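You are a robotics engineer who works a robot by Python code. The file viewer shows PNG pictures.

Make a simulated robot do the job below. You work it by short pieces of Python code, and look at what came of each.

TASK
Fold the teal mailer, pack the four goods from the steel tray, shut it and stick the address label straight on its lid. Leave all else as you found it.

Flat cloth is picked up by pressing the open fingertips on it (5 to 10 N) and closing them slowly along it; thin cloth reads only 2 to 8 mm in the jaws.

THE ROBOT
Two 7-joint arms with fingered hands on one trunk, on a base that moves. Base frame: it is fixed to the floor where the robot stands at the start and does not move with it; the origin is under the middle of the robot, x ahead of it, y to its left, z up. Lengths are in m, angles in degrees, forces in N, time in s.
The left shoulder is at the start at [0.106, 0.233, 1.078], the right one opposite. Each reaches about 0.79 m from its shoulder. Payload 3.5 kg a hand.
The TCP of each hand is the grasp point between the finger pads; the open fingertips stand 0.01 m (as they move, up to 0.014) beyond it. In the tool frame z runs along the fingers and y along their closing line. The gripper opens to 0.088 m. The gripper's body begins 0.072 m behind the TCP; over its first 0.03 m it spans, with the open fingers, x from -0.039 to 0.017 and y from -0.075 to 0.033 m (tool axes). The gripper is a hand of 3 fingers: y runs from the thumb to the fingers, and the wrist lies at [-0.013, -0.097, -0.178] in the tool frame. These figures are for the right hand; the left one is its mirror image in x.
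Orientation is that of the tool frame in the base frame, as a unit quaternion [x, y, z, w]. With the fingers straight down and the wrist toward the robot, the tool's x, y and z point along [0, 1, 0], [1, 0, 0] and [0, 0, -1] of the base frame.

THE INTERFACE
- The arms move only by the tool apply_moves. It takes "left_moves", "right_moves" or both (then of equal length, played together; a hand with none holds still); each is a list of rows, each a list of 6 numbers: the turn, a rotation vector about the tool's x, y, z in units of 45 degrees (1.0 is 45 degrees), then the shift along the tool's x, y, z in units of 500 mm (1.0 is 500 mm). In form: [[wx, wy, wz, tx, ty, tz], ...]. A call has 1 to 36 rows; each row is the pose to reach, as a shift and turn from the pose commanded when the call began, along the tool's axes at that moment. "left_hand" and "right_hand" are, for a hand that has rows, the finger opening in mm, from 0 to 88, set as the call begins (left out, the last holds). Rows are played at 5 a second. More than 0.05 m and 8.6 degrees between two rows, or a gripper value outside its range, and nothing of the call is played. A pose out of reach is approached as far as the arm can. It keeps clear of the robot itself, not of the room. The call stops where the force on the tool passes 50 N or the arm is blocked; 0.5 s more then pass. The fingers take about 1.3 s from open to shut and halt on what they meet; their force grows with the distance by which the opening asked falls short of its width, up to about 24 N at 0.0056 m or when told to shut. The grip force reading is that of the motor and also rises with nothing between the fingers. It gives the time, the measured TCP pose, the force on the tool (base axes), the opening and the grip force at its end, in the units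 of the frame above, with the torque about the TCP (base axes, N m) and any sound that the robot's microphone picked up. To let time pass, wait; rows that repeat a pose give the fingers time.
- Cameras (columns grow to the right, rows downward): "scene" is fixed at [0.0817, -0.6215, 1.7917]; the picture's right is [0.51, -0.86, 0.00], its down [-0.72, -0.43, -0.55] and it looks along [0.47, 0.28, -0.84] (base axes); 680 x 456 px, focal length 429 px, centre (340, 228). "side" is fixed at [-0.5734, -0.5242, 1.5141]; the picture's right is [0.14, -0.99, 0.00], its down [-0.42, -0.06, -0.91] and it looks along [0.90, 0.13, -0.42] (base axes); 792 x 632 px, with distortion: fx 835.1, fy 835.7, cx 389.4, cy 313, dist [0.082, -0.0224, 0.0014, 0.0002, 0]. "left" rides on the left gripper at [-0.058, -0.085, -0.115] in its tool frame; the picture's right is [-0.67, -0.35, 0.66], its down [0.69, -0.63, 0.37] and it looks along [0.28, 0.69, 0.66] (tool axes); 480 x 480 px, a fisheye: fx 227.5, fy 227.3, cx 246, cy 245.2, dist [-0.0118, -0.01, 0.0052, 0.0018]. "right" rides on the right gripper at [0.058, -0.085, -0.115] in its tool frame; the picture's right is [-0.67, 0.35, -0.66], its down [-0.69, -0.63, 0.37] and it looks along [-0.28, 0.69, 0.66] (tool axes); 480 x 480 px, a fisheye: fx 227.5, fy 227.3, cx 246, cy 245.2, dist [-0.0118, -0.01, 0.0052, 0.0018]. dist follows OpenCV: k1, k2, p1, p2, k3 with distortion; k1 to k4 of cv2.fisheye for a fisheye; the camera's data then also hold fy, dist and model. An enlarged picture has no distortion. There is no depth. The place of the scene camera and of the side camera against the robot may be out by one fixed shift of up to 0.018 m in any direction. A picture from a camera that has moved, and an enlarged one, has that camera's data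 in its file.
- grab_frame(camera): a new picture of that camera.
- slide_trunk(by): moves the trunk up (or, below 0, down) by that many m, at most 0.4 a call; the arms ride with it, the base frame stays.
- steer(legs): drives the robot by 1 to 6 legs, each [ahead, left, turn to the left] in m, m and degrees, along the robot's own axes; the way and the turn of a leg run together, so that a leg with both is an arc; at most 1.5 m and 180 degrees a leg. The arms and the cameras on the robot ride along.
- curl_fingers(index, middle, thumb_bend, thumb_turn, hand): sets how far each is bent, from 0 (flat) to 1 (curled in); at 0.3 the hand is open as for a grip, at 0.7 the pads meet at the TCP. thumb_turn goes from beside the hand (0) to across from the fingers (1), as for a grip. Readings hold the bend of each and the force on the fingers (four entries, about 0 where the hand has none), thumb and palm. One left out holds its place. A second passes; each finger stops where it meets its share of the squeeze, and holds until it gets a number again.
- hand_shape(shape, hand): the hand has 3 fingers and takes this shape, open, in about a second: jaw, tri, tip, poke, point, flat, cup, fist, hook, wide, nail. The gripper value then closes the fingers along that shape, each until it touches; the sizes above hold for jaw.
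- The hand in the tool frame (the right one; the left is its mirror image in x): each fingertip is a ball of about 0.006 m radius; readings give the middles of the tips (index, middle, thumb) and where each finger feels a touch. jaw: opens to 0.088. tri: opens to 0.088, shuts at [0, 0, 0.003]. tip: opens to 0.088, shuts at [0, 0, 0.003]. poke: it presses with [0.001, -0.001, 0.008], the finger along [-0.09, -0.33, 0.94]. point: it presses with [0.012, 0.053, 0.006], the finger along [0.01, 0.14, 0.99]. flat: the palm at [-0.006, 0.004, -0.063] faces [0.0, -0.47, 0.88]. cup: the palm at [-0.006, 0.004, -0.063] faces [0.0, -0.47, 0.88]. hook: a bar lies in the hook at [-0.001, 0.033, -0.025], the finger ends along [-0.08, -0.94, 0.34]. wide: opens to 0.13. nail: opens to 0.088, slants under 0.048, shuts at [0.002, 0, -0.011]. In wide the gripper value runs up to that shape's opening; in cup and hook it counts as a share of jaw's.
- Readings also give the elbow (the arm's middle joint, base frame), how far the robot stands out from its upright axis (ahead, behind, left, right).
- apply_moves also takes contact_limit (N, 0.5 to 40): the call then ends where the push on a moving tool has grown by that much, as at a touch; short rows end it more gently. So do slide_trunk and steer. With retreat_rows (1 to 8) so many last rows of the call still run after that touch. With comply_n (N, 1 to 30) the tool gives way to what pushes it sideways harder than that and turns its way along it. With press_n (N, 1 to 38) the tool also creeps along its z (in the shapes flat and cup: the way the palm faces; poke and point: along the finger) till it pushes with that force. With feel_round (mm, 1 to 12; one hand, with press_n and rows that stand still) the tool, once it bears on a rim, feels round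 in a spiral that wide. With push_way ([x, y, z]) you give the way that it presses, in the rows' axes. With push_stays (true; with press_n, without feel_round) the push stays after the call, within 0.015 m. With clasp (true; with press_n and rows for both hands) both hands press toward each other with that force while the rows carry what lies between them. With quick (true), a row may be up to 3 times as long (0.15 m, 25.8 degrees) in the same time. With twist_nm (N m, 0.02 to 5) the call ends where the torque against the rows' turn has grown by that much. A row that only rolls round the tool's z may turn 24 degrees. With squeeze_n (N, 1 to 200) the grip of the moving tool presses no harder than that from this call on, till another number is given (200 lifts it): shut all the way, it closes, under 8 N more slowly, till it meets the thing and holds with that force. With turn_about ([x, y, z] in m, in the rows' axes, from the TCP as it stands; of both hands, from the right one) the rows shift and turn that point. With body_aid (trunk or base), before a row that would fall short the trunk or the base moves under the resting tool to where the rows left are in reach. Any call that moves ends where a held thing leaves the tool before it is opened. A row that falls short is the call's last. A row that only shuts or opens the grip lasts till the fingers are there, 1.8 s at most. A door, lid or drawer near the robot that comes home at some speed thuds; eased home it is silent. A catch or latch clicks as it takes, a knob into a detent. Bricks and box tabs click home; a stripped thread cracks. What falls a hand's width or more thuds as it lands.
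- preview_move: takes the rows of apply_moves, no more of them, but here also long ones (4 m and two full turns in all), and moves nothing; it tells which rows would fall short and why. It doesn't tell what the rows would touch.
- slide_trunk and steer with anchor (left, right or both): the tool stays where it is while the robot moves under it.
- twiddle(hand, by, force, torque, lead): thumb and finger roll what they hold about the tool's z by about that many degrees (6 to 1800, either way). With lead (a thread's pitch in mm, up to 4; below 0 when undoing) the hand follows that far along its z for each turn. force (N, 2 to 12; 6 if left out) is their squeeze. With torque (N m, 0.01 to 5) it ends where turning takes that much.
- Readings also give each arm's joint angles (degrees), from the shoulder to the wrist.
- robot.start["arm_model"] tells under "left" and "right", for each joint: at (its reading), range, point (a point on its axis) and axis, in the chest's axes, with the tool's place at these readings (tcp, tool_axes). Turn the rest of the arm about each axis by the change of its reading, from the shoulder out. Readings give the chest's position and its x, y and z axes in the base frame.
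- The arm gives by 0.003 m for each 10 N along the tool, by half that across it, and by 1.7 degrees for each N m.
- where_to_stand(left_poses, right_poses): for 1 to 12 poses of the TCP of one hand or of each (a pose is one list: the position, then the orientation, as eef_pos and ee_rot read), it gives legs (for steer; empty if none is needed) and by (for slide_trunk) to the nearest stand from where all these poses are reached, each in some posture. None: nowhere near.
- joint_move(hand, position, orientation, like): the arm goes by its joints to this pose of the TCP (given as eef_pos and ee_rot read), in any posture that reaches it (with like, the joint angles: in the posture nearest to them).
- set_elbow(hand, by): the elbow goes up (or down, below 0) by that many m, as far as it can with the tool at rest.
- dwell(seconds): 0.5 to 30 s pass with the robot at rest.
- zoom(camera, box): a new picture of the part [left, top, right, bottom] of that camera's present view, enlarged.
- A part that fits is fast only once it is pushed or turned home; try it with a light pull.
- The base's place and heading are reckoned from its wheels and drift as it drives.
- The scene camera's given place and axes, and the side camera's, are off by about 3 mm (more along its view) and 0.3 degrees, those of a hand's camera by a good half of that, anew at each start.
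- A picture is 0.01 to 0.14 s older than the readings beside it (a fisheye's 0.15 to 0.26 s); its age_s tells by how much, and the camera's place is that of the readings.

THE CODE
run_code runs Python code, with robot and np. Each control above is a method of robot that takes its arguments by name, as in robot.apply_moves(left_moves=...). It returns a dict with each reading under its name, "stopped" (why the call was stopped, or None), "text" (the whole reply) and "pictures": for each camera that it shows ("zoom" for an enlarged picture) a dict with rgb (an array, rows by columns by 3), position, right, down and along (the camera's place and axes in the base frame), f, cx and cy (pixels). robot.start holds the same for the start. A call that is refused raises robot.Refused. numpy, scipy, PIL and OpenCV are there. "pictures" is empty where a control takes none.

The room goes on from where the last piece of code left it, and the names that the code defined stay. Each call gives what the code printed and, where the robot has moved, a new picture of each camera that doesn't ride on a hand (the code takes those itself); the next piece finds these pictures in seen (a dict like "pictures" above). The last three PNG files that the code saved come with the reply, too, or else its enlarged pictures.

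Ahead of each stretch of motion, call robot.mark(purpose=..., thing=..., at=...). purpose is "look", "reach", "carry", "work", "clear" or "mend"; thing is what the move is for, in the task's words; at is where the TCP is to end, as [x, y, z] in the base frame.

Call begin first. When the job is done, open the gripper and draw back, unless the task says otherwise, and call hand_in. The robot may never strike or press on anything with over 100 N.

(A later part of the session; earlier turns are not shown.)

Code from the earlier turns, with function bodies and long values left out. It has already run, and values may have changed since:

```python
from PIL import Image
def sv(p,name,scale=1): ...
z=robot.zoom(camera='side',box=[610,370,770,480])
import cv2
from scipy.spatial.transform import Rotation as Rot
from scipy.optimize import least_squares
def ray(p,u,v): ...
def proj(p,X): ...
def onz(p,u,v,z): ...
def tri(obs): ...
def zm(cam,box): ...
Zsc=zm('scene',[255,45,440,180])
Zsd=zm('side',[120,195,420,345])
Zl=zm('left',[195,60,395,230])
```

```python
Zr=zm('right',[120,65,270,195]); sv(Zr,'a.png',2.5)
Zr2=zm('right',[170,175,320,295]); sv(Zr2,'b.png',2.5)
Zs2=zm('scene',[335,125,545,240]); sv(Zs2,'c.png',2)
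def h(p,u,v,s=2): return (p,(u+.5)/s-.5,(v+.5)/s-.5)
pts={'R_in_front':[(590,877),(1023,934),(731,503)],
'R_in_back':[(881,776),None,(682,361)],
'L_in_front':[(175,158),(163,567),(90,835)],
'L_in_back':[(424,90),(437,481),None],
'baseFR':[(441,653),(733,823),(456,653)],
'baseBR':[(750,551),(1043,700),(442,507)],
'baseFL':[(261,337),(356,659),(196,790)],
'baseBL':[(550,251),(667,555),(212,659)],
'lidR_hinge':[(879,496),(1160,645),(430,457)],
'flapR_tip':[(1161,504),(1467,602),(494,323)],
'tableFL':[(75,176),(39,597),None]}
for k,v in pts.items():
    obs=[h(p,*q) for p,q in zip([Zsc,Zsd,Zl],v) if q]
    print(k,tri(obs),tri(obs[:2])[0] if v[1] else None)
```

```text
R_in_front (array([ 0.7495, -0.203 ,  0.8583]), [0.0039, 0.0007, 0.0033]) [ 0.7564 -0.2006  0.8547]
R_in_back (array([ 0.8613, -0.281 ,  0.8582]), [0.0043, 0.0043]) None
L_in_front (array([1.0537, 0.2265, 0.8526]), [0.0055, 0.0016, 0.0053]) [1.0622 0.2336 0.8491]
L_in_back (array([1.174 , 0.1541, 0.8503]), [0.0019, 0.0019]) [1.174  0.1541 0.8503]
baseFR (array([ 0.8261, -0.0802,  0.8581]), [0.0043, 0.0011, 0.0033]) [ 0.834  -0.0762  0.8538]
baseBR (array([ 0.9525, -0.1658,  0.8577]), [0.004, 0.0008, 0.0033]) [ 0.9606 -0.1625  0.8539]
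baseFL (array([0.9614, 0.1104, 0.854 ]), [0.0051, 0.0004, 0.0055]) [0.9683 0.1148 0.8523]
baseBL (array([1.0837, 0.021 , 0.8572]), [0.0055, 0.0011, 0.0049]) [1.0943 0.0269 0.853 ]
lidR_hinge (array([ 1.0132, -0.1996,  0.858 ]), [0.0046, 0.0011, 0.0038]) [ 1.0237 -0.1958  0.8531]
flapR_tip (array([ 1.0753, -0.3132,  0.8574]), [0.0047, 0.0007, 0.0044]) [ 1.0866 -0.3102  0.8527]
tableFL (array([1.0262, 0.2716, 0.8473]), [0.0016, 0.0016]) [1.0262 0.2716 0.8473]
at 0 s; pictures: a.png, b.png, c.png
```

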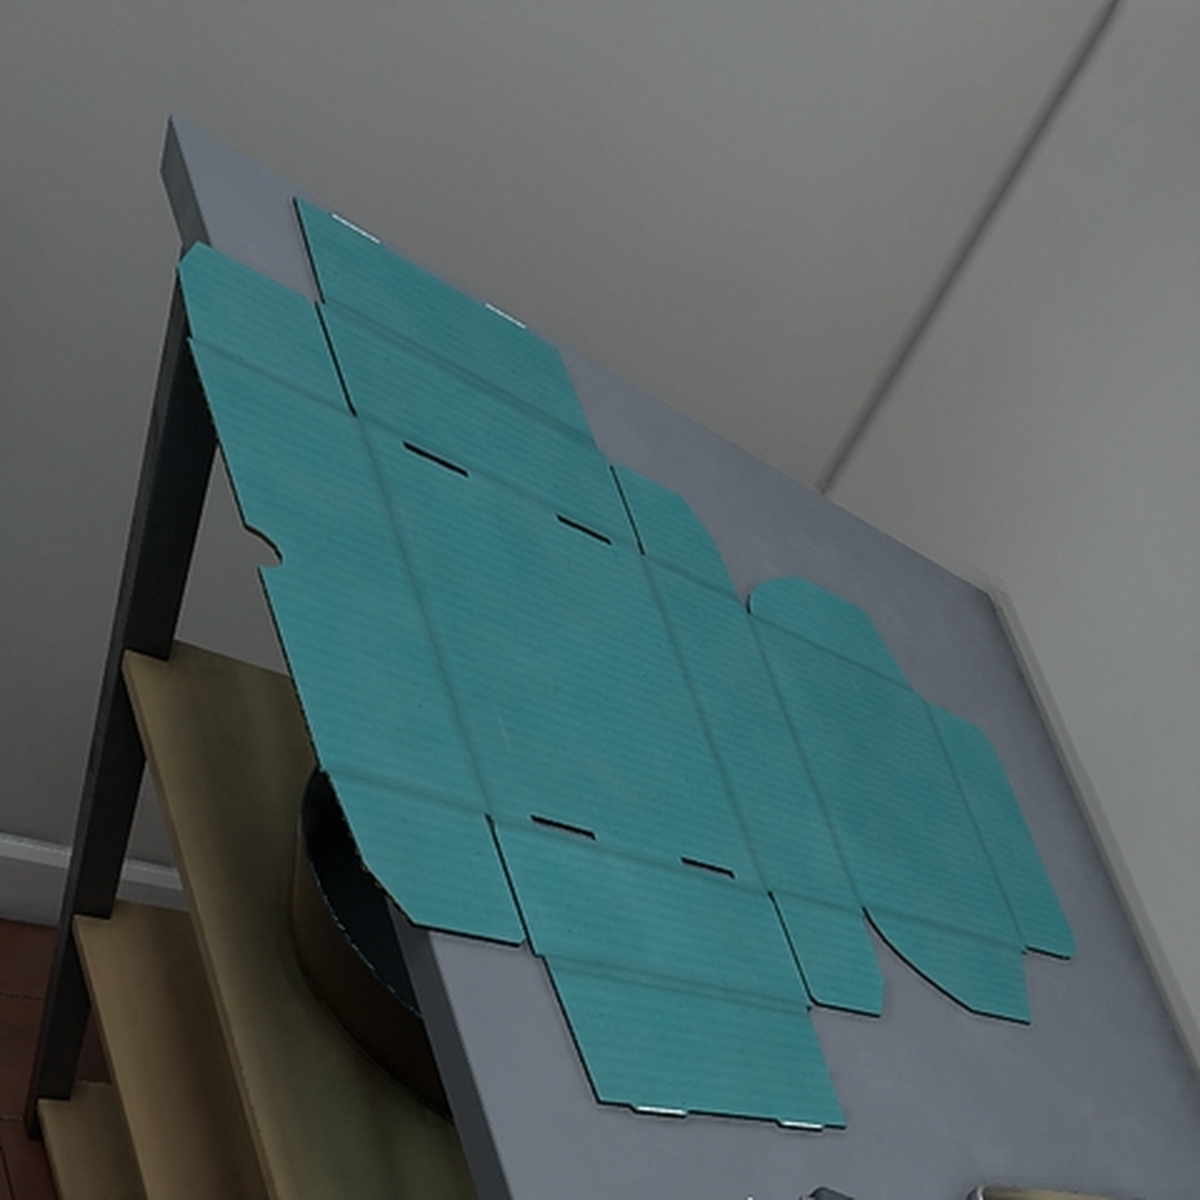

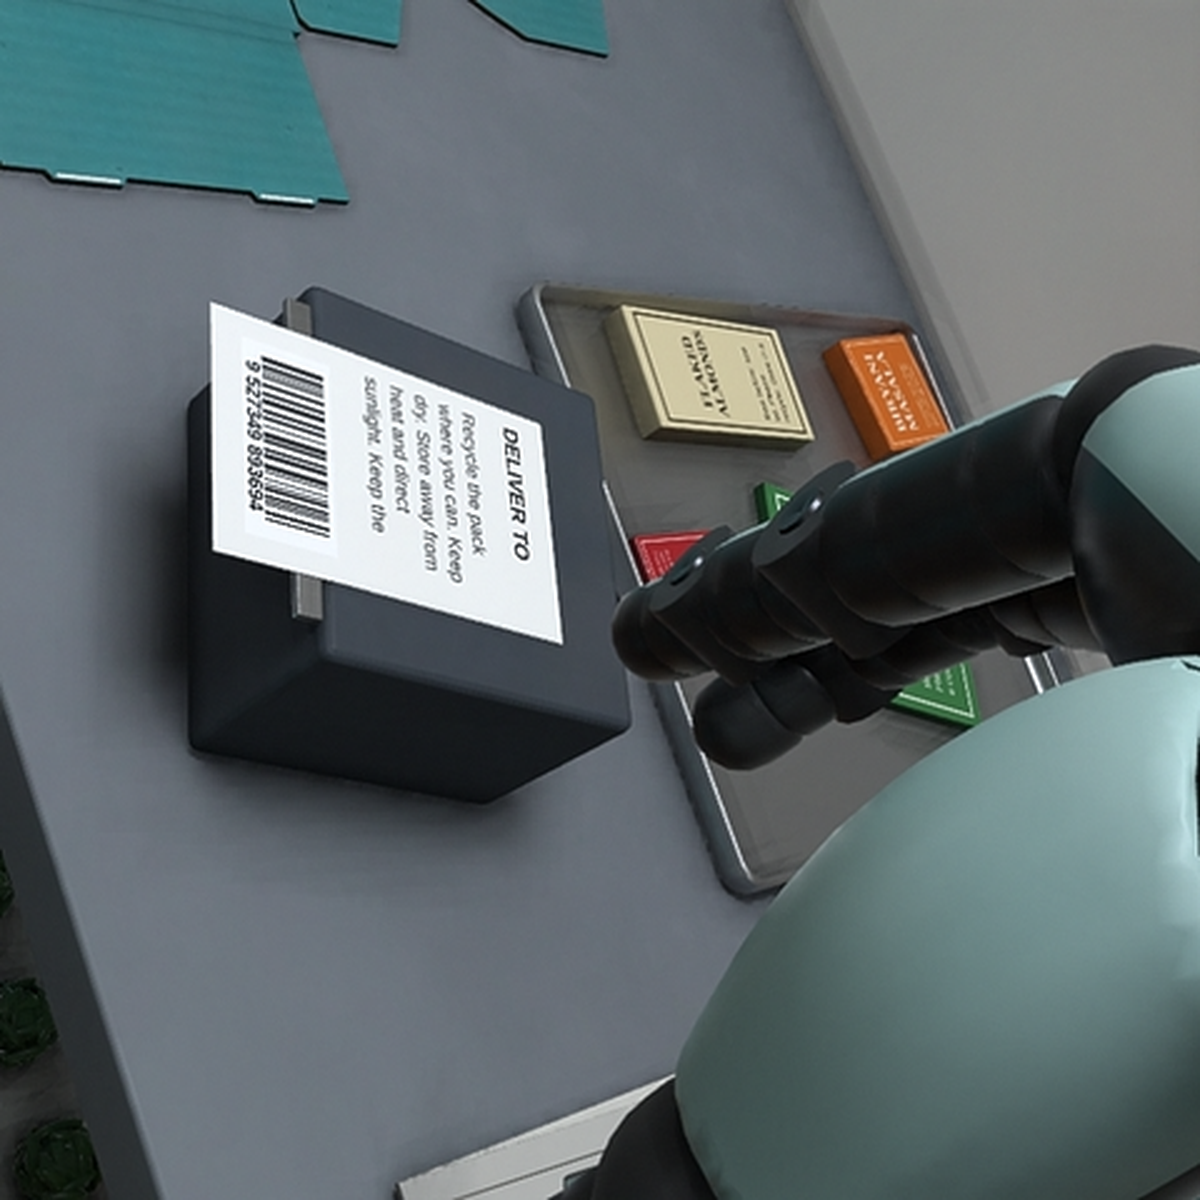

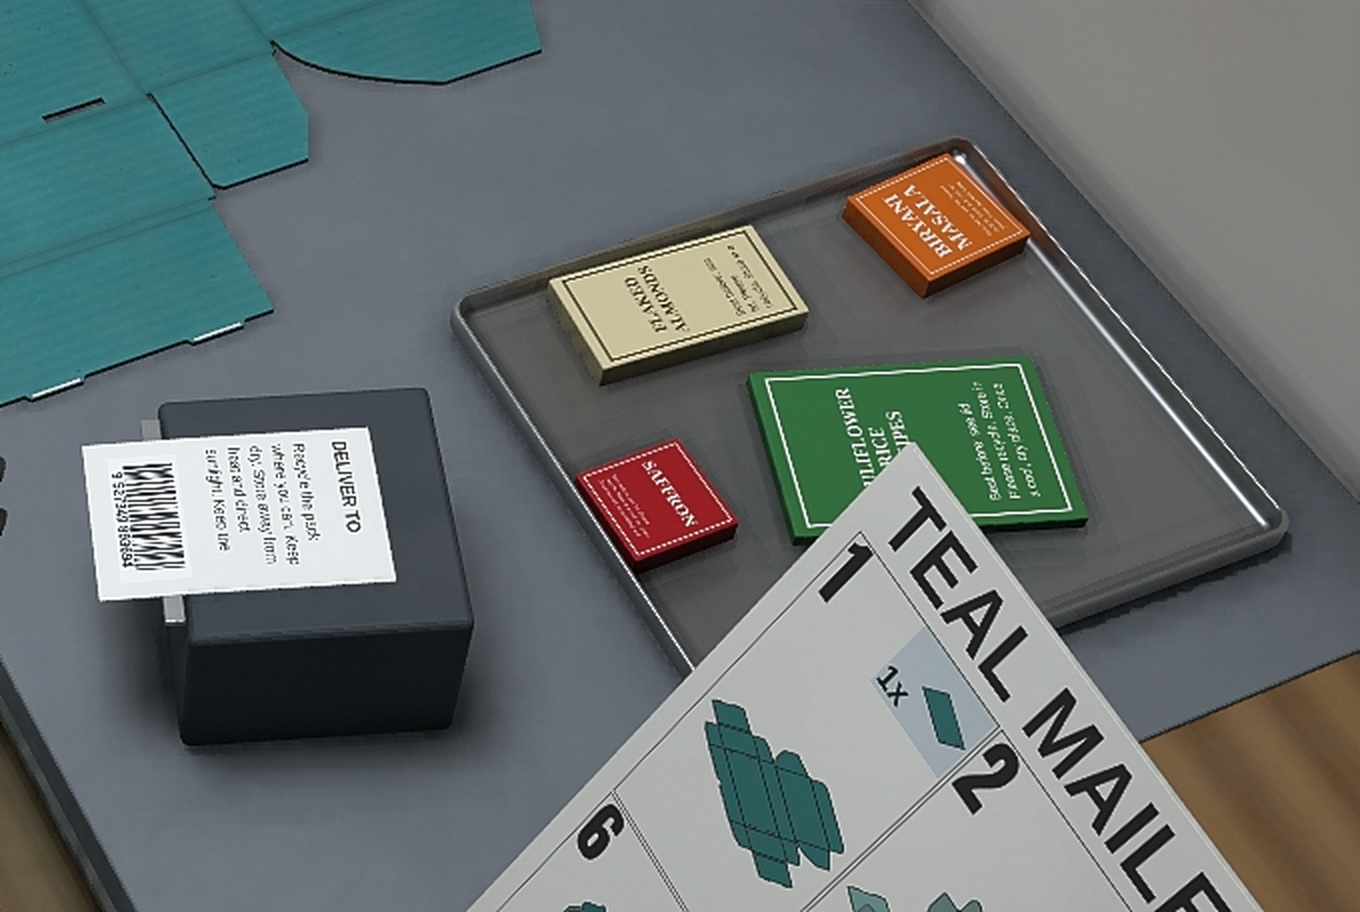

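```python
rp={'R_in_front':(598,1101),'R_in_back':(846,1127),'L_in_front':(296,198),'L_in_back':(558,347),'baseFR':(490,815),'baseBR':(769,892),'baseFL':(356,414),'baseBL':(643,553),'lidR_hinge':(864,907),'flapR_tip':(1029,1021),'tableFL':(171,116)}
OBS={}
for k,v in pts.items():
    o={}
    for n,p,q in zip(['scene','side','left'],[Zsc,Zsd,Zl],v):
        if q:o[n]=h(p,*q)
    o['right']=h(Zr,*rp[k],2.5)
    OBS[k]=o
    print(k,tri(list(o.values())), tri([o['left'],o['right']]) if 'left' in o else None)
def adj(p,dp,dr):
    q=dict(p);R=Rot.from_rotvec(dr).as_matrix()
    q['position']=p['position']+dp
    for a in('right','down','along'): q[a]=R@p[a]
    return q
names=list(OBS);cams=['scene','side','left','right']
def unpack(x):
    sh=x[:3];c=x[3:27].reshape(4,6);P=x[27:].reshape(-1,3)
    return sh,c,P
def res(x):
    sh,c,P=unpack(x);r=[sh/0.01]
    for i,n in enumerate(cams):
        s=1 if i<2 else .55
        r+= [c[i,:3]/(0.003*s),c[i,3:]/np.radians(.3*s)]
    for k,X in zip(names,P):
        for n,(p,u,v) in OBS[k].items():
            i=cams.index(n);q=adj(p,c[i,:3]+(sh if i<2 else 0),c[i,3:])
            r.append((proj(q,X)[0]-[u,v])/1.0)
    zs=P[:10,2]; r.append((zs-zs.mean())/0.0003)
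    return np.concatenate(r)
x0=np.concatenate([np.zeros(27)]+[tri(list(OBS[k].values()))[0] for k in names])
s=least_squares(res,x0);sh,c,P=unpack(s.x)
print(sh,c[:,:3],np.degrees(c[:,3:]),s.cost)
for k,X in zip(names,P):print(k,X)
CAL={'scene':(sh+c[0,:3],c[0,3:]),'side':(sh+c[1,:3],c[1,3:])}
def cal(p,n): return adj(p,*CAL[n]) if n in CAL else p
```

```text
R_in_front (array([ 0.7485, -0.2037,  0.8573]), [0.0055, 0.0008, 0.0018, 0.0045]) (array([ 0.748 , -0.2052,  0.8535]), [0.0011, 0.0011])
R_in_back (array([ 0.8611, -0.2817,  0.856 ]), [0.0061, 0.0025, 0.0036]) (array([ 0.859 , -0.2828,  0.854 ]), [0.0006, 0.0006])
L_in_front (array([1.0533, 0.2266, 0.8512]), [0.0067, 0.001, 0.0046, 0.0041]) (array([1.0416, 0.2191, 0.8544]), [0.0009, 0.0009])
L_in_back (array([1.1762, 0.155 , 0.8472]), [0.0032, 0.0018, 0.0034]) None
baseFR (array([ 0.8259, -0.0808,  0.8567]), [0.0056, 0.0005, 0.0021, 0.004]) (array([ 0.8255, -0.0823,  0.8537]), [0.0008, 0.0008])
baseBR (array([ 0.9519, -0.1662,  0.8562]), [0.0056, 0.0009, 0.0017, 0.005]) (array([ 0.9503, -0.1676,  0.8536]), [0.0018, 0.0018])
baseFL (array([0.9618, 0.1104, 0.8525]), [0.0061, 0.0017, 0.0045, 0.0033]) (array([0.958 , 0.108 , 0.8508]), [0.0004, 0.0004])
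baseBL (array([1.0836, 0.0211, 0.8555]), [0.0069, 0.0008, 0.0038, 0.0046]) (array([1.0761, 0.0182, 0.8556]), [0.001, 0.001])
lidR_hinge (array([ 1.0127, -0.1999,  0.8566]), [0.006, 0.0007, 0.0025, 0.0044]) (array([ 1.009 , -0.201 ,  0.8553]), [0.0012, 0.0012])
flapR_tip (array([ 1.0747, -0.313 ,  0.856 ]), [0.0061, 0.0011, 0.0033, 0.0046]) (array([ 1.0672, -0.3122,  0.8561]), [0.001, 0.001])
tableFL (array([1.0269, 0.2725, 0.8442]), [0.0032, 0.0023, 0.0044]) None
[ 0.0001 -0.0025 -0.0086] [[-0.     -0.0004 -0.0001]
 [ 0.      0.0002 -0.0007]
 [ 0.0001 -0.     -0.0005]
 [-0.0001  0.0001  0.0007]] [[-0.0085  0.1048  0.0563]
 [ 0.2037 -0.105  -0.0426]
 [ 0.0793  0.0375  0.0248]
 [-0.0165 -0.0207 -0.023 ]] 7.055148932747742
R_in_front [ 0.7491 -0.205   0.8527]
R_in_back [ 0.8608 -0.283   0.8527]
L_in_front [1.0453 0.2214 0.8526]
L_in_back [1.1579 0.1441 0.8527]
baseFR [ 0.8258 -0.0819  0.8527]
baseBR [ 0.9511 -0.1675  0.8527]
baseFL [0.9568 0.1068 0.8527]
baseBL [1.0821 0.0197 0.8527]
lidR_hinge [ 1.0123 -0.2011  0.8527]
flapR_tip [ 1.0737 -0.3144  0.8527]
tableFL [1.0128 0.261  0.8489]
at 0 s; pictures: none, as the robot has not moved
```

```python
from PIL import ImageDraw
PP=dict(zip(names,P))
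C0=(PP['baseFR']+PP['baseBR']+PP['baseFL']+PP['baseBL'])/4
yv=(PP['L_in_front']-PP['R_in_front'])+(PP['L_in_back']-PP['R_in_back'])
yaw0=np.arctan2(yv[1],yv[0])-np.pi/2
print(C0,np.degrees(yaw0))
def Rz(a): return Rot.from_euler('z',a).as_matrix()
def rect(p,org,yaw,z,xr,yr,ppm=2000,grid=0.02,name=None):
    # picture up = +x of frame, left = +y
    xs=np.arange(xr[1],xr[0],-1/ppm); ys=np.arange(yr[1],yr[0],-1/ppm)
    X,Y=np.meshgrid(xs,ys,indexing='ij')
    Pw=np.stack([X.ravel(),Y.ravel(),0*X.ravel()],1)@Rz(yaw).T+[org[0],org[1],z]
    uv=proj(p,Pw).astype(np.float32).reshape(X.shape+(2,))
    im=Image.fromarray(cv2.remap(p['rgb'],uv[...,0],uv[...,1],cv2.INTER_CUBIC))
    if grid:
        d=ImageDraw.Draw(im,'RGBA')
        for g in np.arange(np.ceil(xr[0]/grid),xr[1]/grid):
            r=(xr[1]-g*grid)*ppm; d.line([(0,r),(im.width,r)],fill=(255,255,0,60)); d.text((2,r),'%d'%round(g*grid*1000),fill=(255,255,0,255))
        for g in np.arange(np.ceil(yr[0]/grid),yr[1]/grid):
            r=(yr[1]-g*grid)*ppm; d.line([(r,0),(r,im.height)],fill=(255,255,0,60)); d.text((r,2),'%d'%round(g*grid*1000),fill=(255,255,0,255))
    if name: im.save(name)
    return im
rect(cal(Zsc,'scene'),C0,yaw0,0.8527,(-.18,.40),(-.30,.32),2400,name='a.png')
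rect(cal(robot.start['pictures']['scene'],'scene'),C0,yaw0,0.849,(-1.3,.6),(-1.3,.7),600,grid=.1,name='b.png')
```

```text
[ 0.954  -0.0307  0.8527] -34.80866990090303
at 0 s; pictures: a.png, b.png
```

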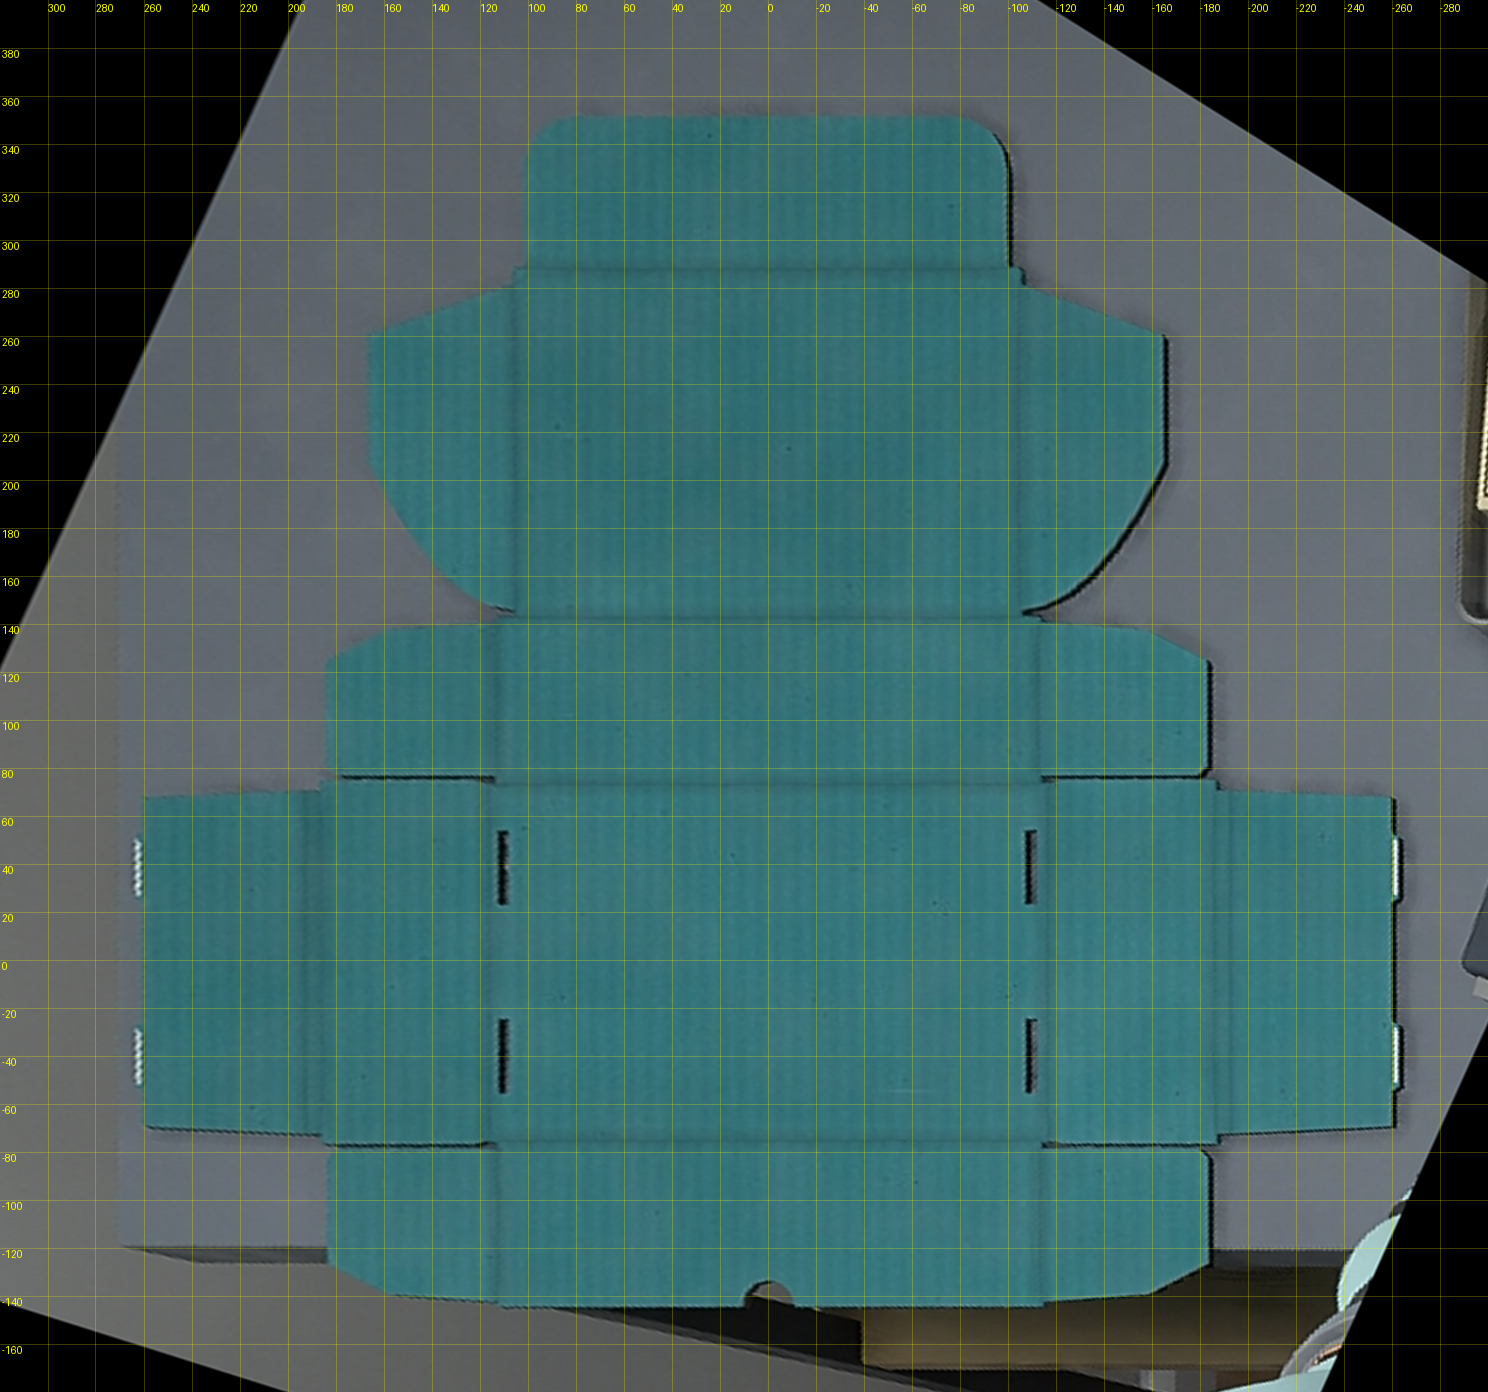

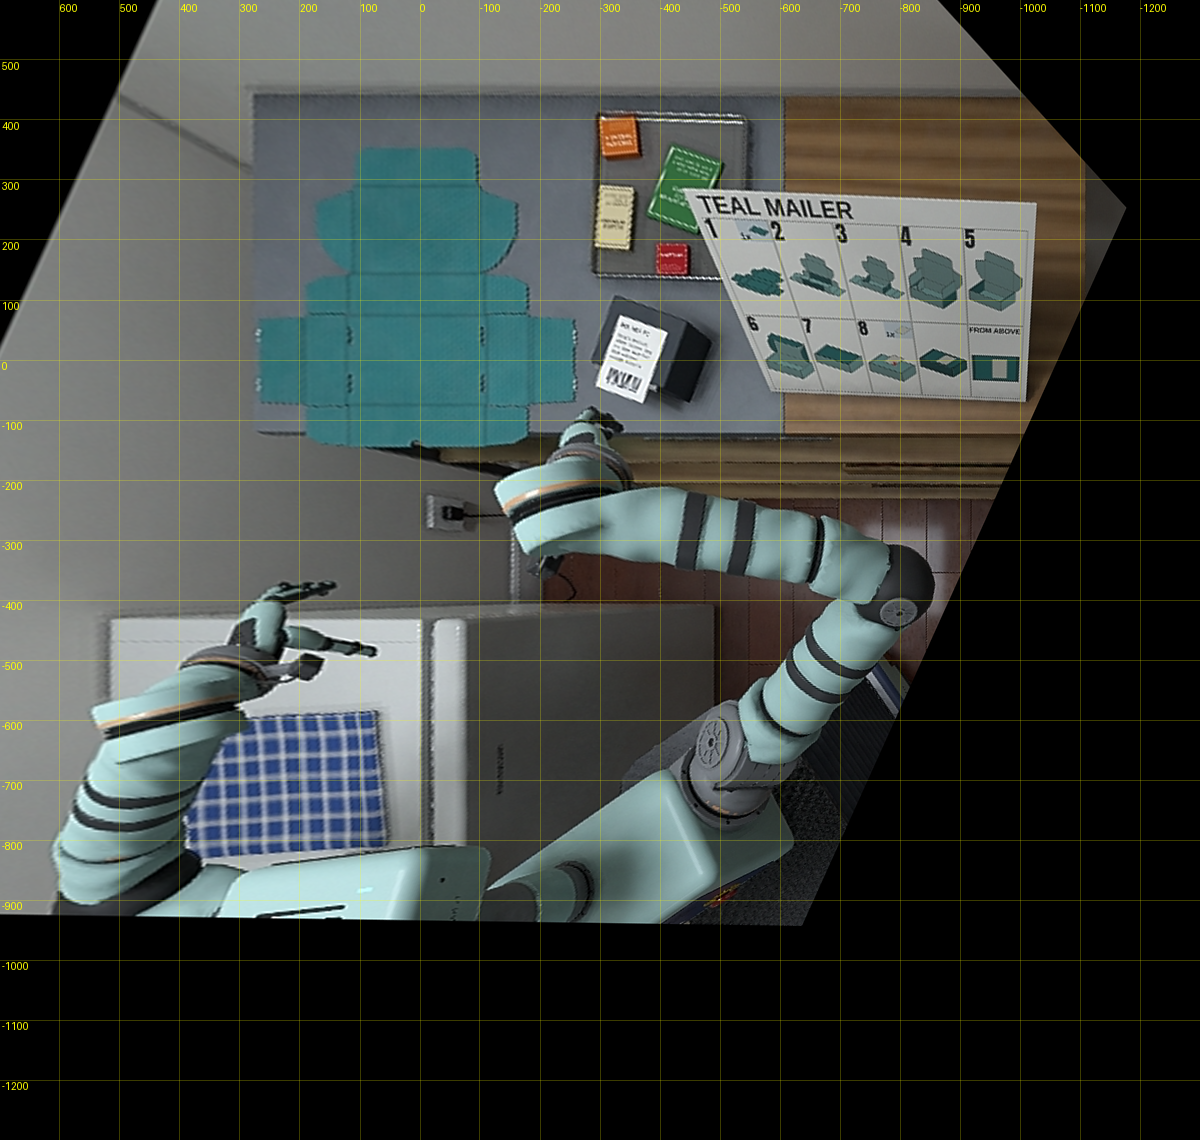

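```python
S=robot.start['pictures']
sv(S['scene'],'a.png',2.2); sv(S['side'],'b.png',1.8)
Zl2=zm('left',[120,290,420,480]); sv(Zl2,'c.png',2)
```

```text
at 0 s; pictures: a.png, b.png, c.png
```

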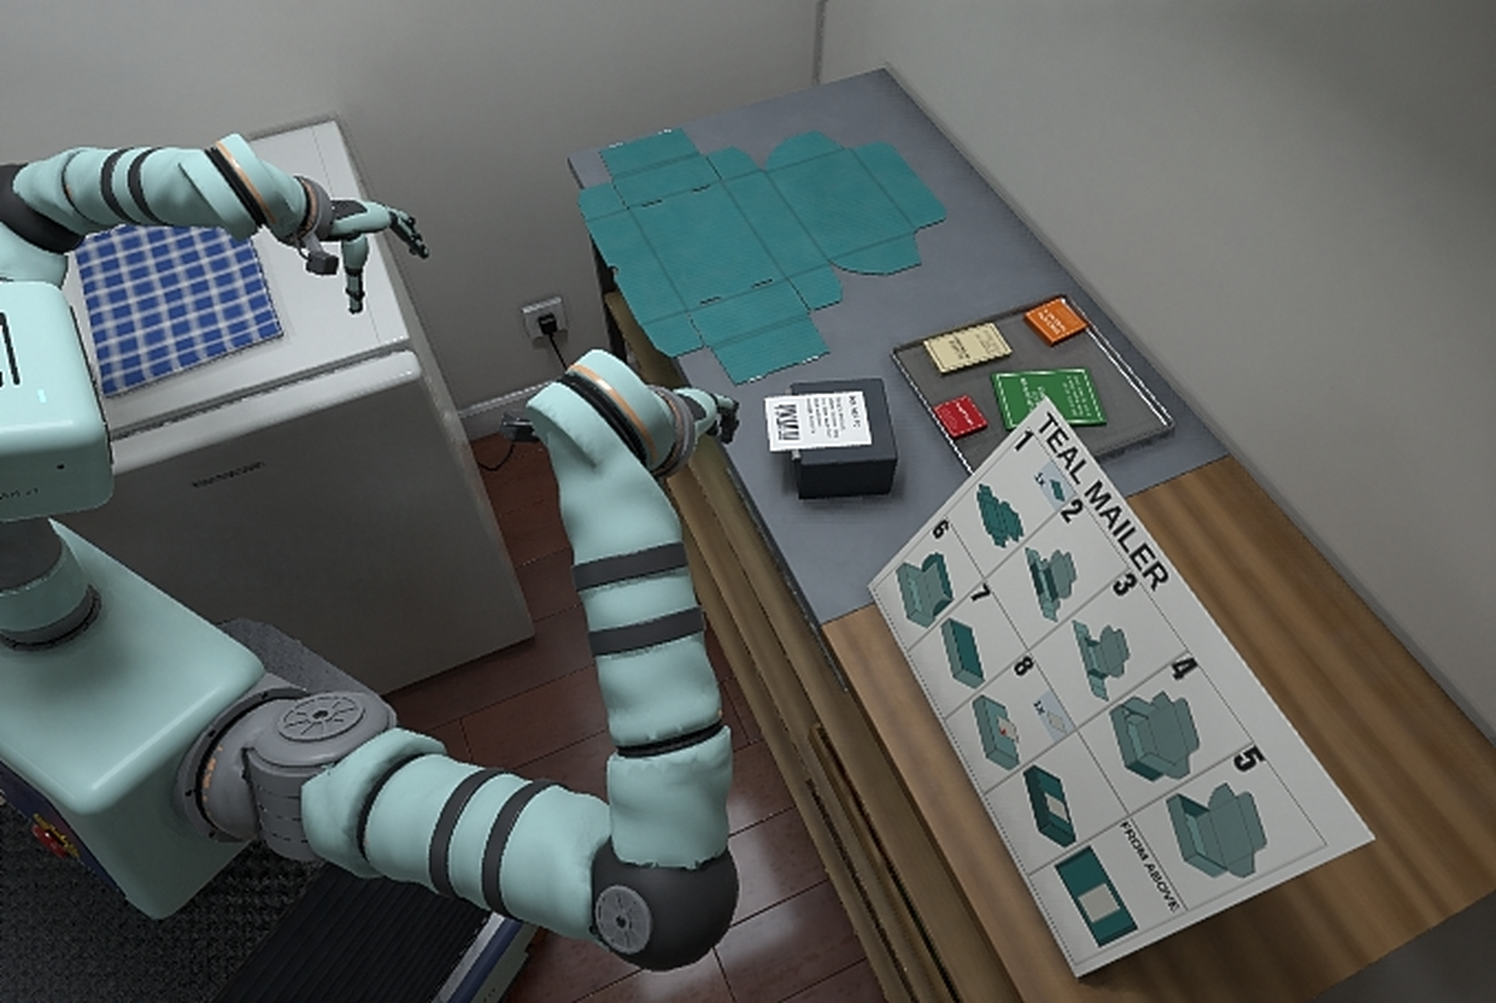

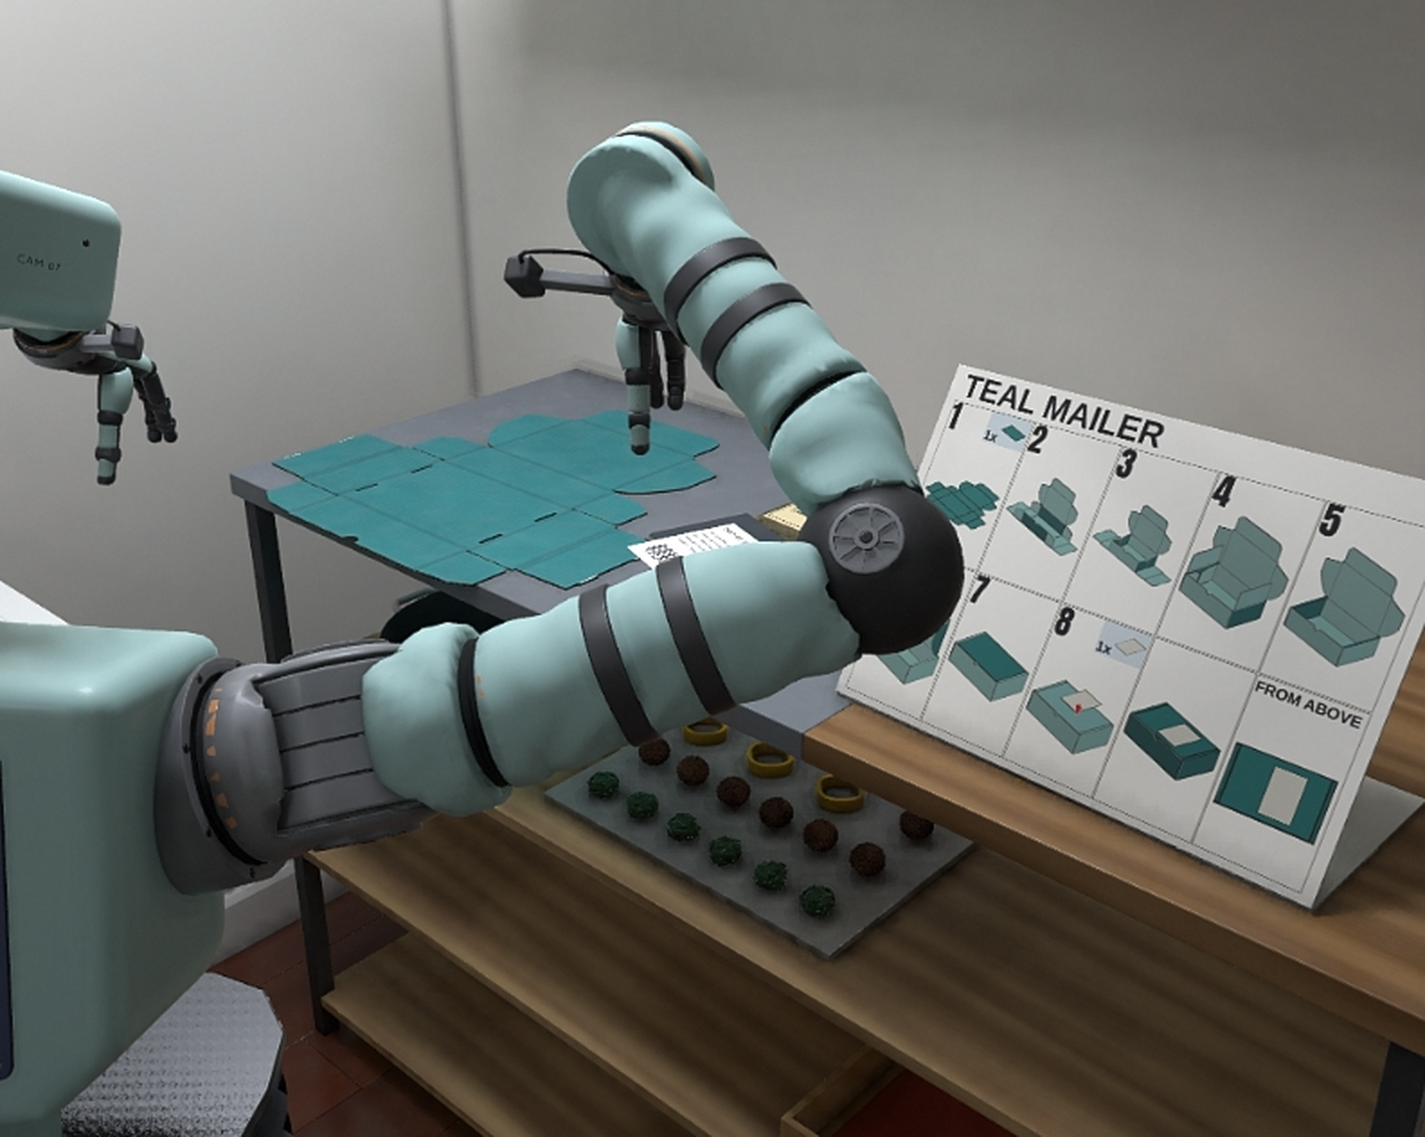

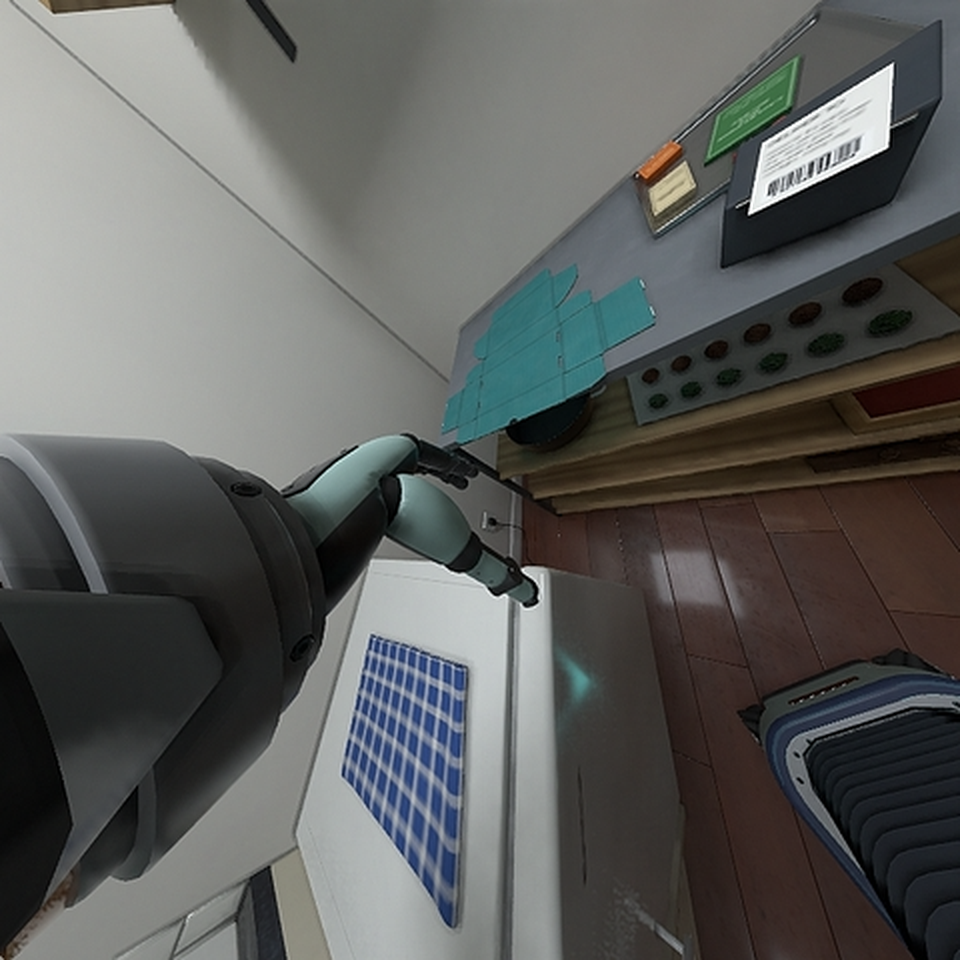

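```python
Sc=cal(S['scene'],'scene');Sd=cal(S['side'],'side');Sl=S['left'];Sr=S['right']
RB=Rz(yaw0);OB=np.array([C0[0],C0[1],0.8495])
def toB(X): return RB.T@(np.array(X)-OB)
def fromB(X): return RB@np.array(X)+OB
print('robot',toB([0,0,0]))
X=tri([h(Sc,414,364,2.2),h(Sl,612,657,2)]);print('fridge front top corner',X,toB(X[0]))
X=tri([h(Sc,335,120,2.2),h(Sl,290,637,2)]);print('fridge back top corner',X,toB(X[0]))
X=tri([h(Sc,535,636,2.2),h(Sl,762,675,2),h(Sr,88,490,2)]);print('fridge front bottom',X,toB(X[0]))
X=tri([h(Sc,285,336,2.2),h(Sl,472,802,2)]);print('cloth',X,toB(X[0]))
X=tri([h(Sc,546,316,2.2),h(Sl,511,572,2),h(Sr,175,259,2)]);print('socket',X,toB(X[0]))
X=tri([h(Sd,325,1033,1.8),h(Sl,640,558,2),h(Sr,188,387,2)]);print('table leg foot',X,toB(X[0]))
# base corner
X=tri([h(Sl,828,800,2),h(Sr,97,690,2)]);print('base corner',X,toB(X[0]))
print(onz(Sl,414,400,0.1),onz(Sr,48,345,0.1),onz(Sc,245,424,0.1),onz(Sc,245,424,0.2))
X=tri([h(Sc,1047,397,2.2),h(Sd,960,365,1.8)]);print('card top left',X,toB(X[0]))
X=tri([h(Sc,868,588,2.2),h(Sd,835,689,1.8)]);print('card bot left',X,toB(X[0]))
rect(Sl,OB,yaw0,0.1,(-1.3,.3),(-1.3,.7),500,grid=.1,name='a.png')
rect(Sr,OB,yaw0,0.1,(-1.3,.3),(-1.3,.7),500,grid=.1,name='b.png')
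def quat(R): return Rot.from_matrix(R).as_quat()
Rdown=np.array([[0,1,0],[1,0,0],[0,0,-1.]]).T
def pose(pB,RBt): return list(fromB(pB))+list(quat(RB@RBt))
r=robot.where_to_stand(left_poses=[pose([0,.2,.02],Rdown),pose([0.1,.1,.02],Rdown),pose([-.1,0,.02],Rdown)],right_poses=[pose([0,-.2,.02],Rdown),pose([.1,-.1,.02],Rdown),pose([-.1,0,.02],Rdown)])
print(r['text'])
```

```text
robot [-0.8008 -0.5193 -0.8495]
fridge front top corner (array([0.5547, 0.1563, 0.8723]), [0.0001, 0.0001]) [-0.4346 -0.0743  0.0228]
fridge back top corner (array([0.8881, 0.6332, 0.8555]), [0.0035, 0.0035]) [-0.4331  0.5075  0.006 ]
fridge front bottom (array([0.5573, 0.1622, 0.0529]), [0.0015, 0.0036, 0.0033]) [-0.4358 -0.068  -0.7966]
cloth (array([0.5171, 0.3603, 0.8461]), [0.0006, 0.0006]) [-0.5819  0.0716 -0.0034]
socket (array([1.0841, 0.4768, 0.321 ]), [0.0027, 0.0029, 0.005]) [-0.1829  0.4911 -0.5285]
table leg foot (array([ 1.0567,  0.2543, -0.0406]), [0.0035, 0.0076, 0.0105]) [-0.0783  0.2927 -0.8901]
base corner (array([ 0.4314, -0.1422,  1.3747]), [0.1724, 0.1724]) [-0.3654 -0.3898  0.5252]
[0.2034 0.1847 0.1   ] [ 0.2177 -0.1928  0.1   ] [ 0.1243 -0.1978  0.1   ] [ 0.1218 -0.2232  0.2   ]
card top left (array([ 0.6936, -0.5742,  1.1159]), [0.0004, 0.0004]) [ 0.0965 -0.5949  0.2664]
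card bot left (array([ 0.5706, -0.4838,  0.8591]), [0.0011, 0.0011]) [-0.0561 -0.5908  0.0096]
legs: [[0.375, -0.075, 0.0]]
by: 0.0
at 0 s; pictures: scene, side, a.png, b.png
```

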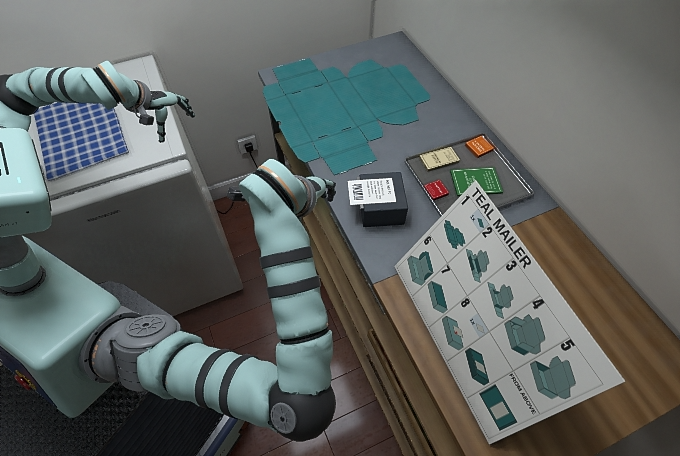

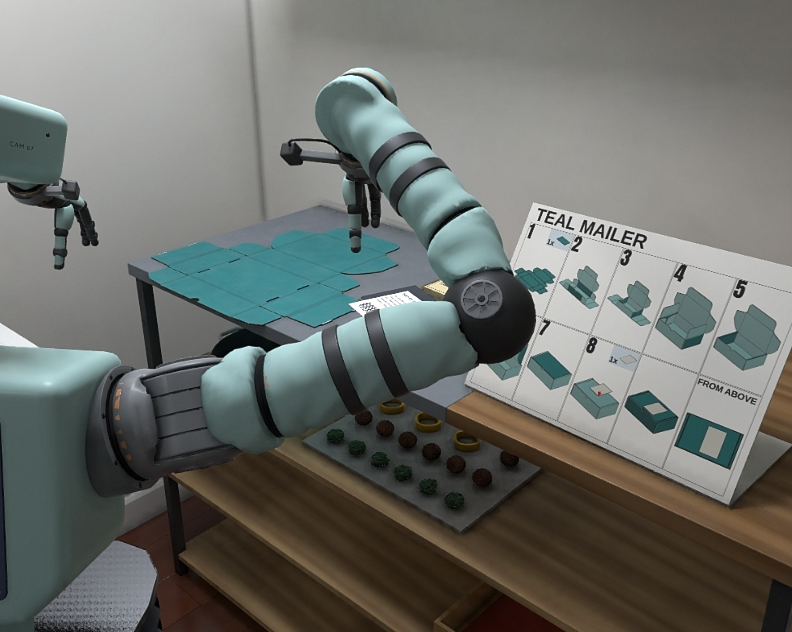

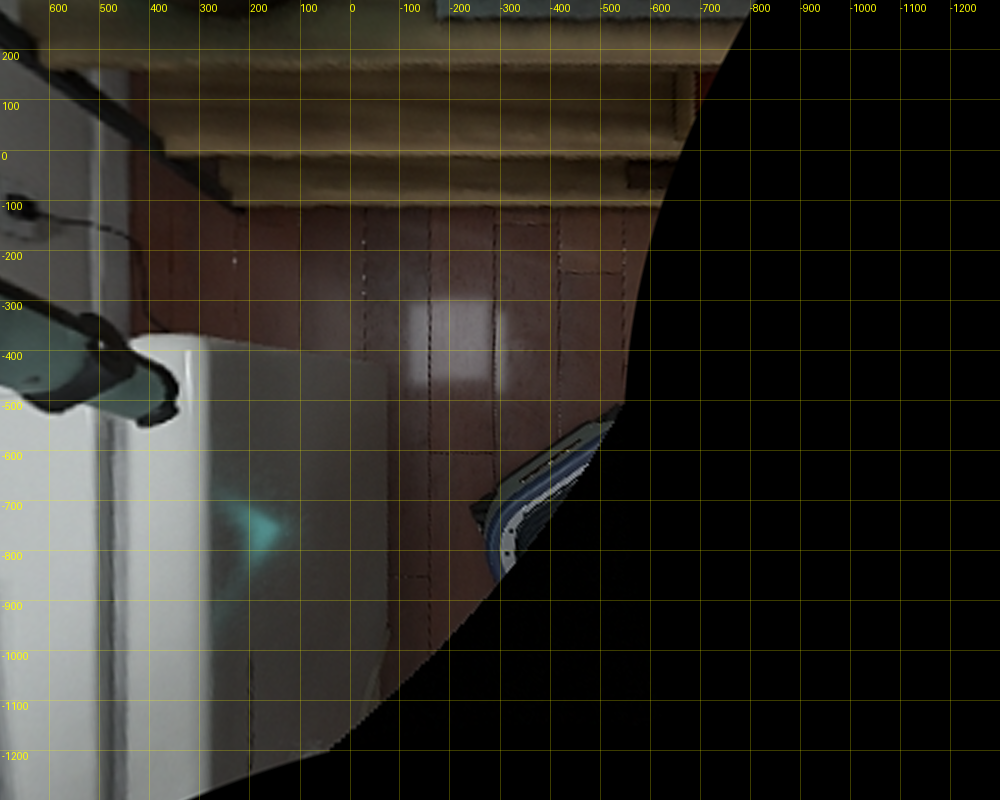

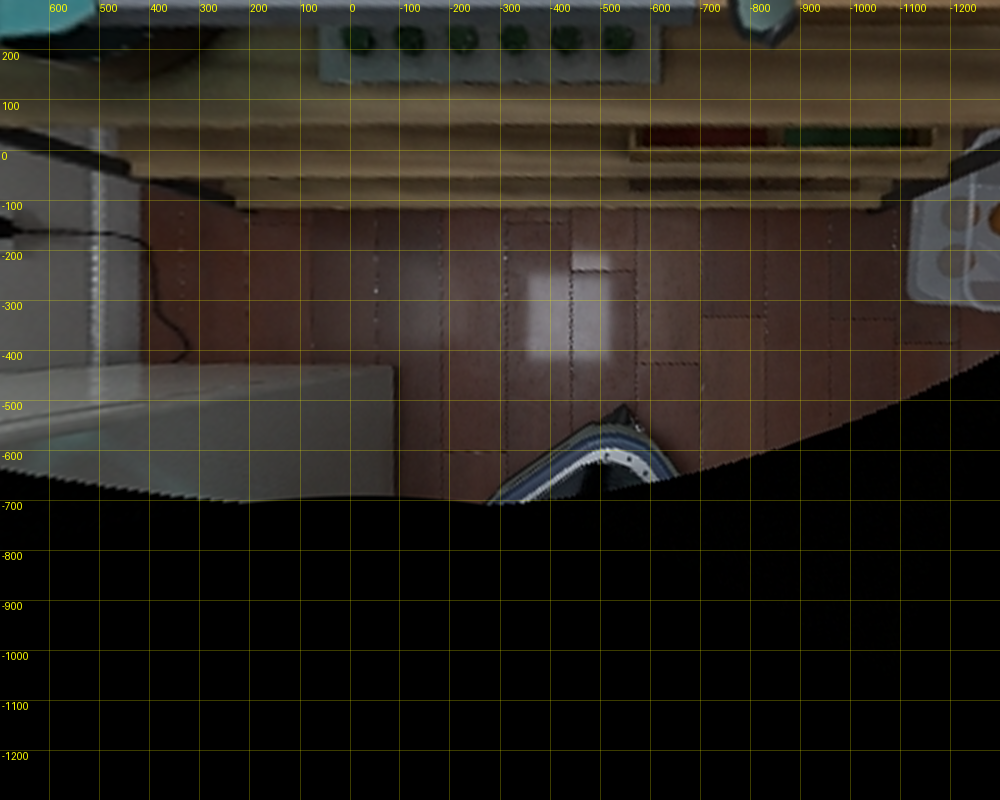

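```python
st=robot.start
def Tof(r,hand): return np.array(r[hand+'_eef_pos']),Rot.from_quat(r[hand+'_ee_rot']).as_matrix()
Zh1=cal(zm('scene',[105,60,205,150]),'scene'); Zh2=cal(zm('side',[0,165,130,285]),'side'); Zh3=cal(zm('side',[265,120,415,265]),'side')
def rectplane(p,org,eu,ev,ur,vr,ppm=4000,grid=.02,name=None):
    us=np.arange(ur[0],ur[1],1/ppm);vs=np.arange(vr[0],vr[1],1/ppm)
    U,V=np.meshgrid(us,vs)
    Pw=org+U.reshape(-1,1)*eu+V.reshape(-1,1)*ev
    uv=proj(p,Pw).astype(np.float32).reshape(U.shape+(2,))
    im=Image.fromarray(cv2.remap(p['rgb'],uv[...,0],uv[...,1],cv2.INTER_CUBIC))
    d=ImageDraw.Draw(im,'RGBA')
    for g in np.arange(np.ceil(vr[0]/grid),vr[1]/grid):
        r=(g*grid-vr[0])*ppm; d.line([(0,r),(im.width,r)],fill=(255,255,0,70)); d.text((2,r),'%d'%round(g*grid*1000),fill=(255,255,0,255))
    for g in np.arange(np.ceil(ur[0]/grid),ur[1]/grid):
        r=(g*grid-ur[0])*ppm; d.line([(r,0),(r,im.height)],fill=(255,255,0,70)); d.text((r,2),'%d'%round(g*grid*1000),fill=(255,255,0,255))
    if name: im.save(name)
    return im
pl,Rl=Tof(st,'left');pr,Rr=Tof(st,'right')
rectplane(Zh1,pl,Rl[:,1],Rl[:,2],(-.14,.09),(-.2,.03),name='a.png')
rectplane(Sl,pl,Rl[:,1],Rl[:,2],(-.14,.09),(-.2,.03),name='b.png')
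sv(Zh2,'c.png',1.3)
```

```text
at 0 s; pictures: a.png, b.png, c.png
```

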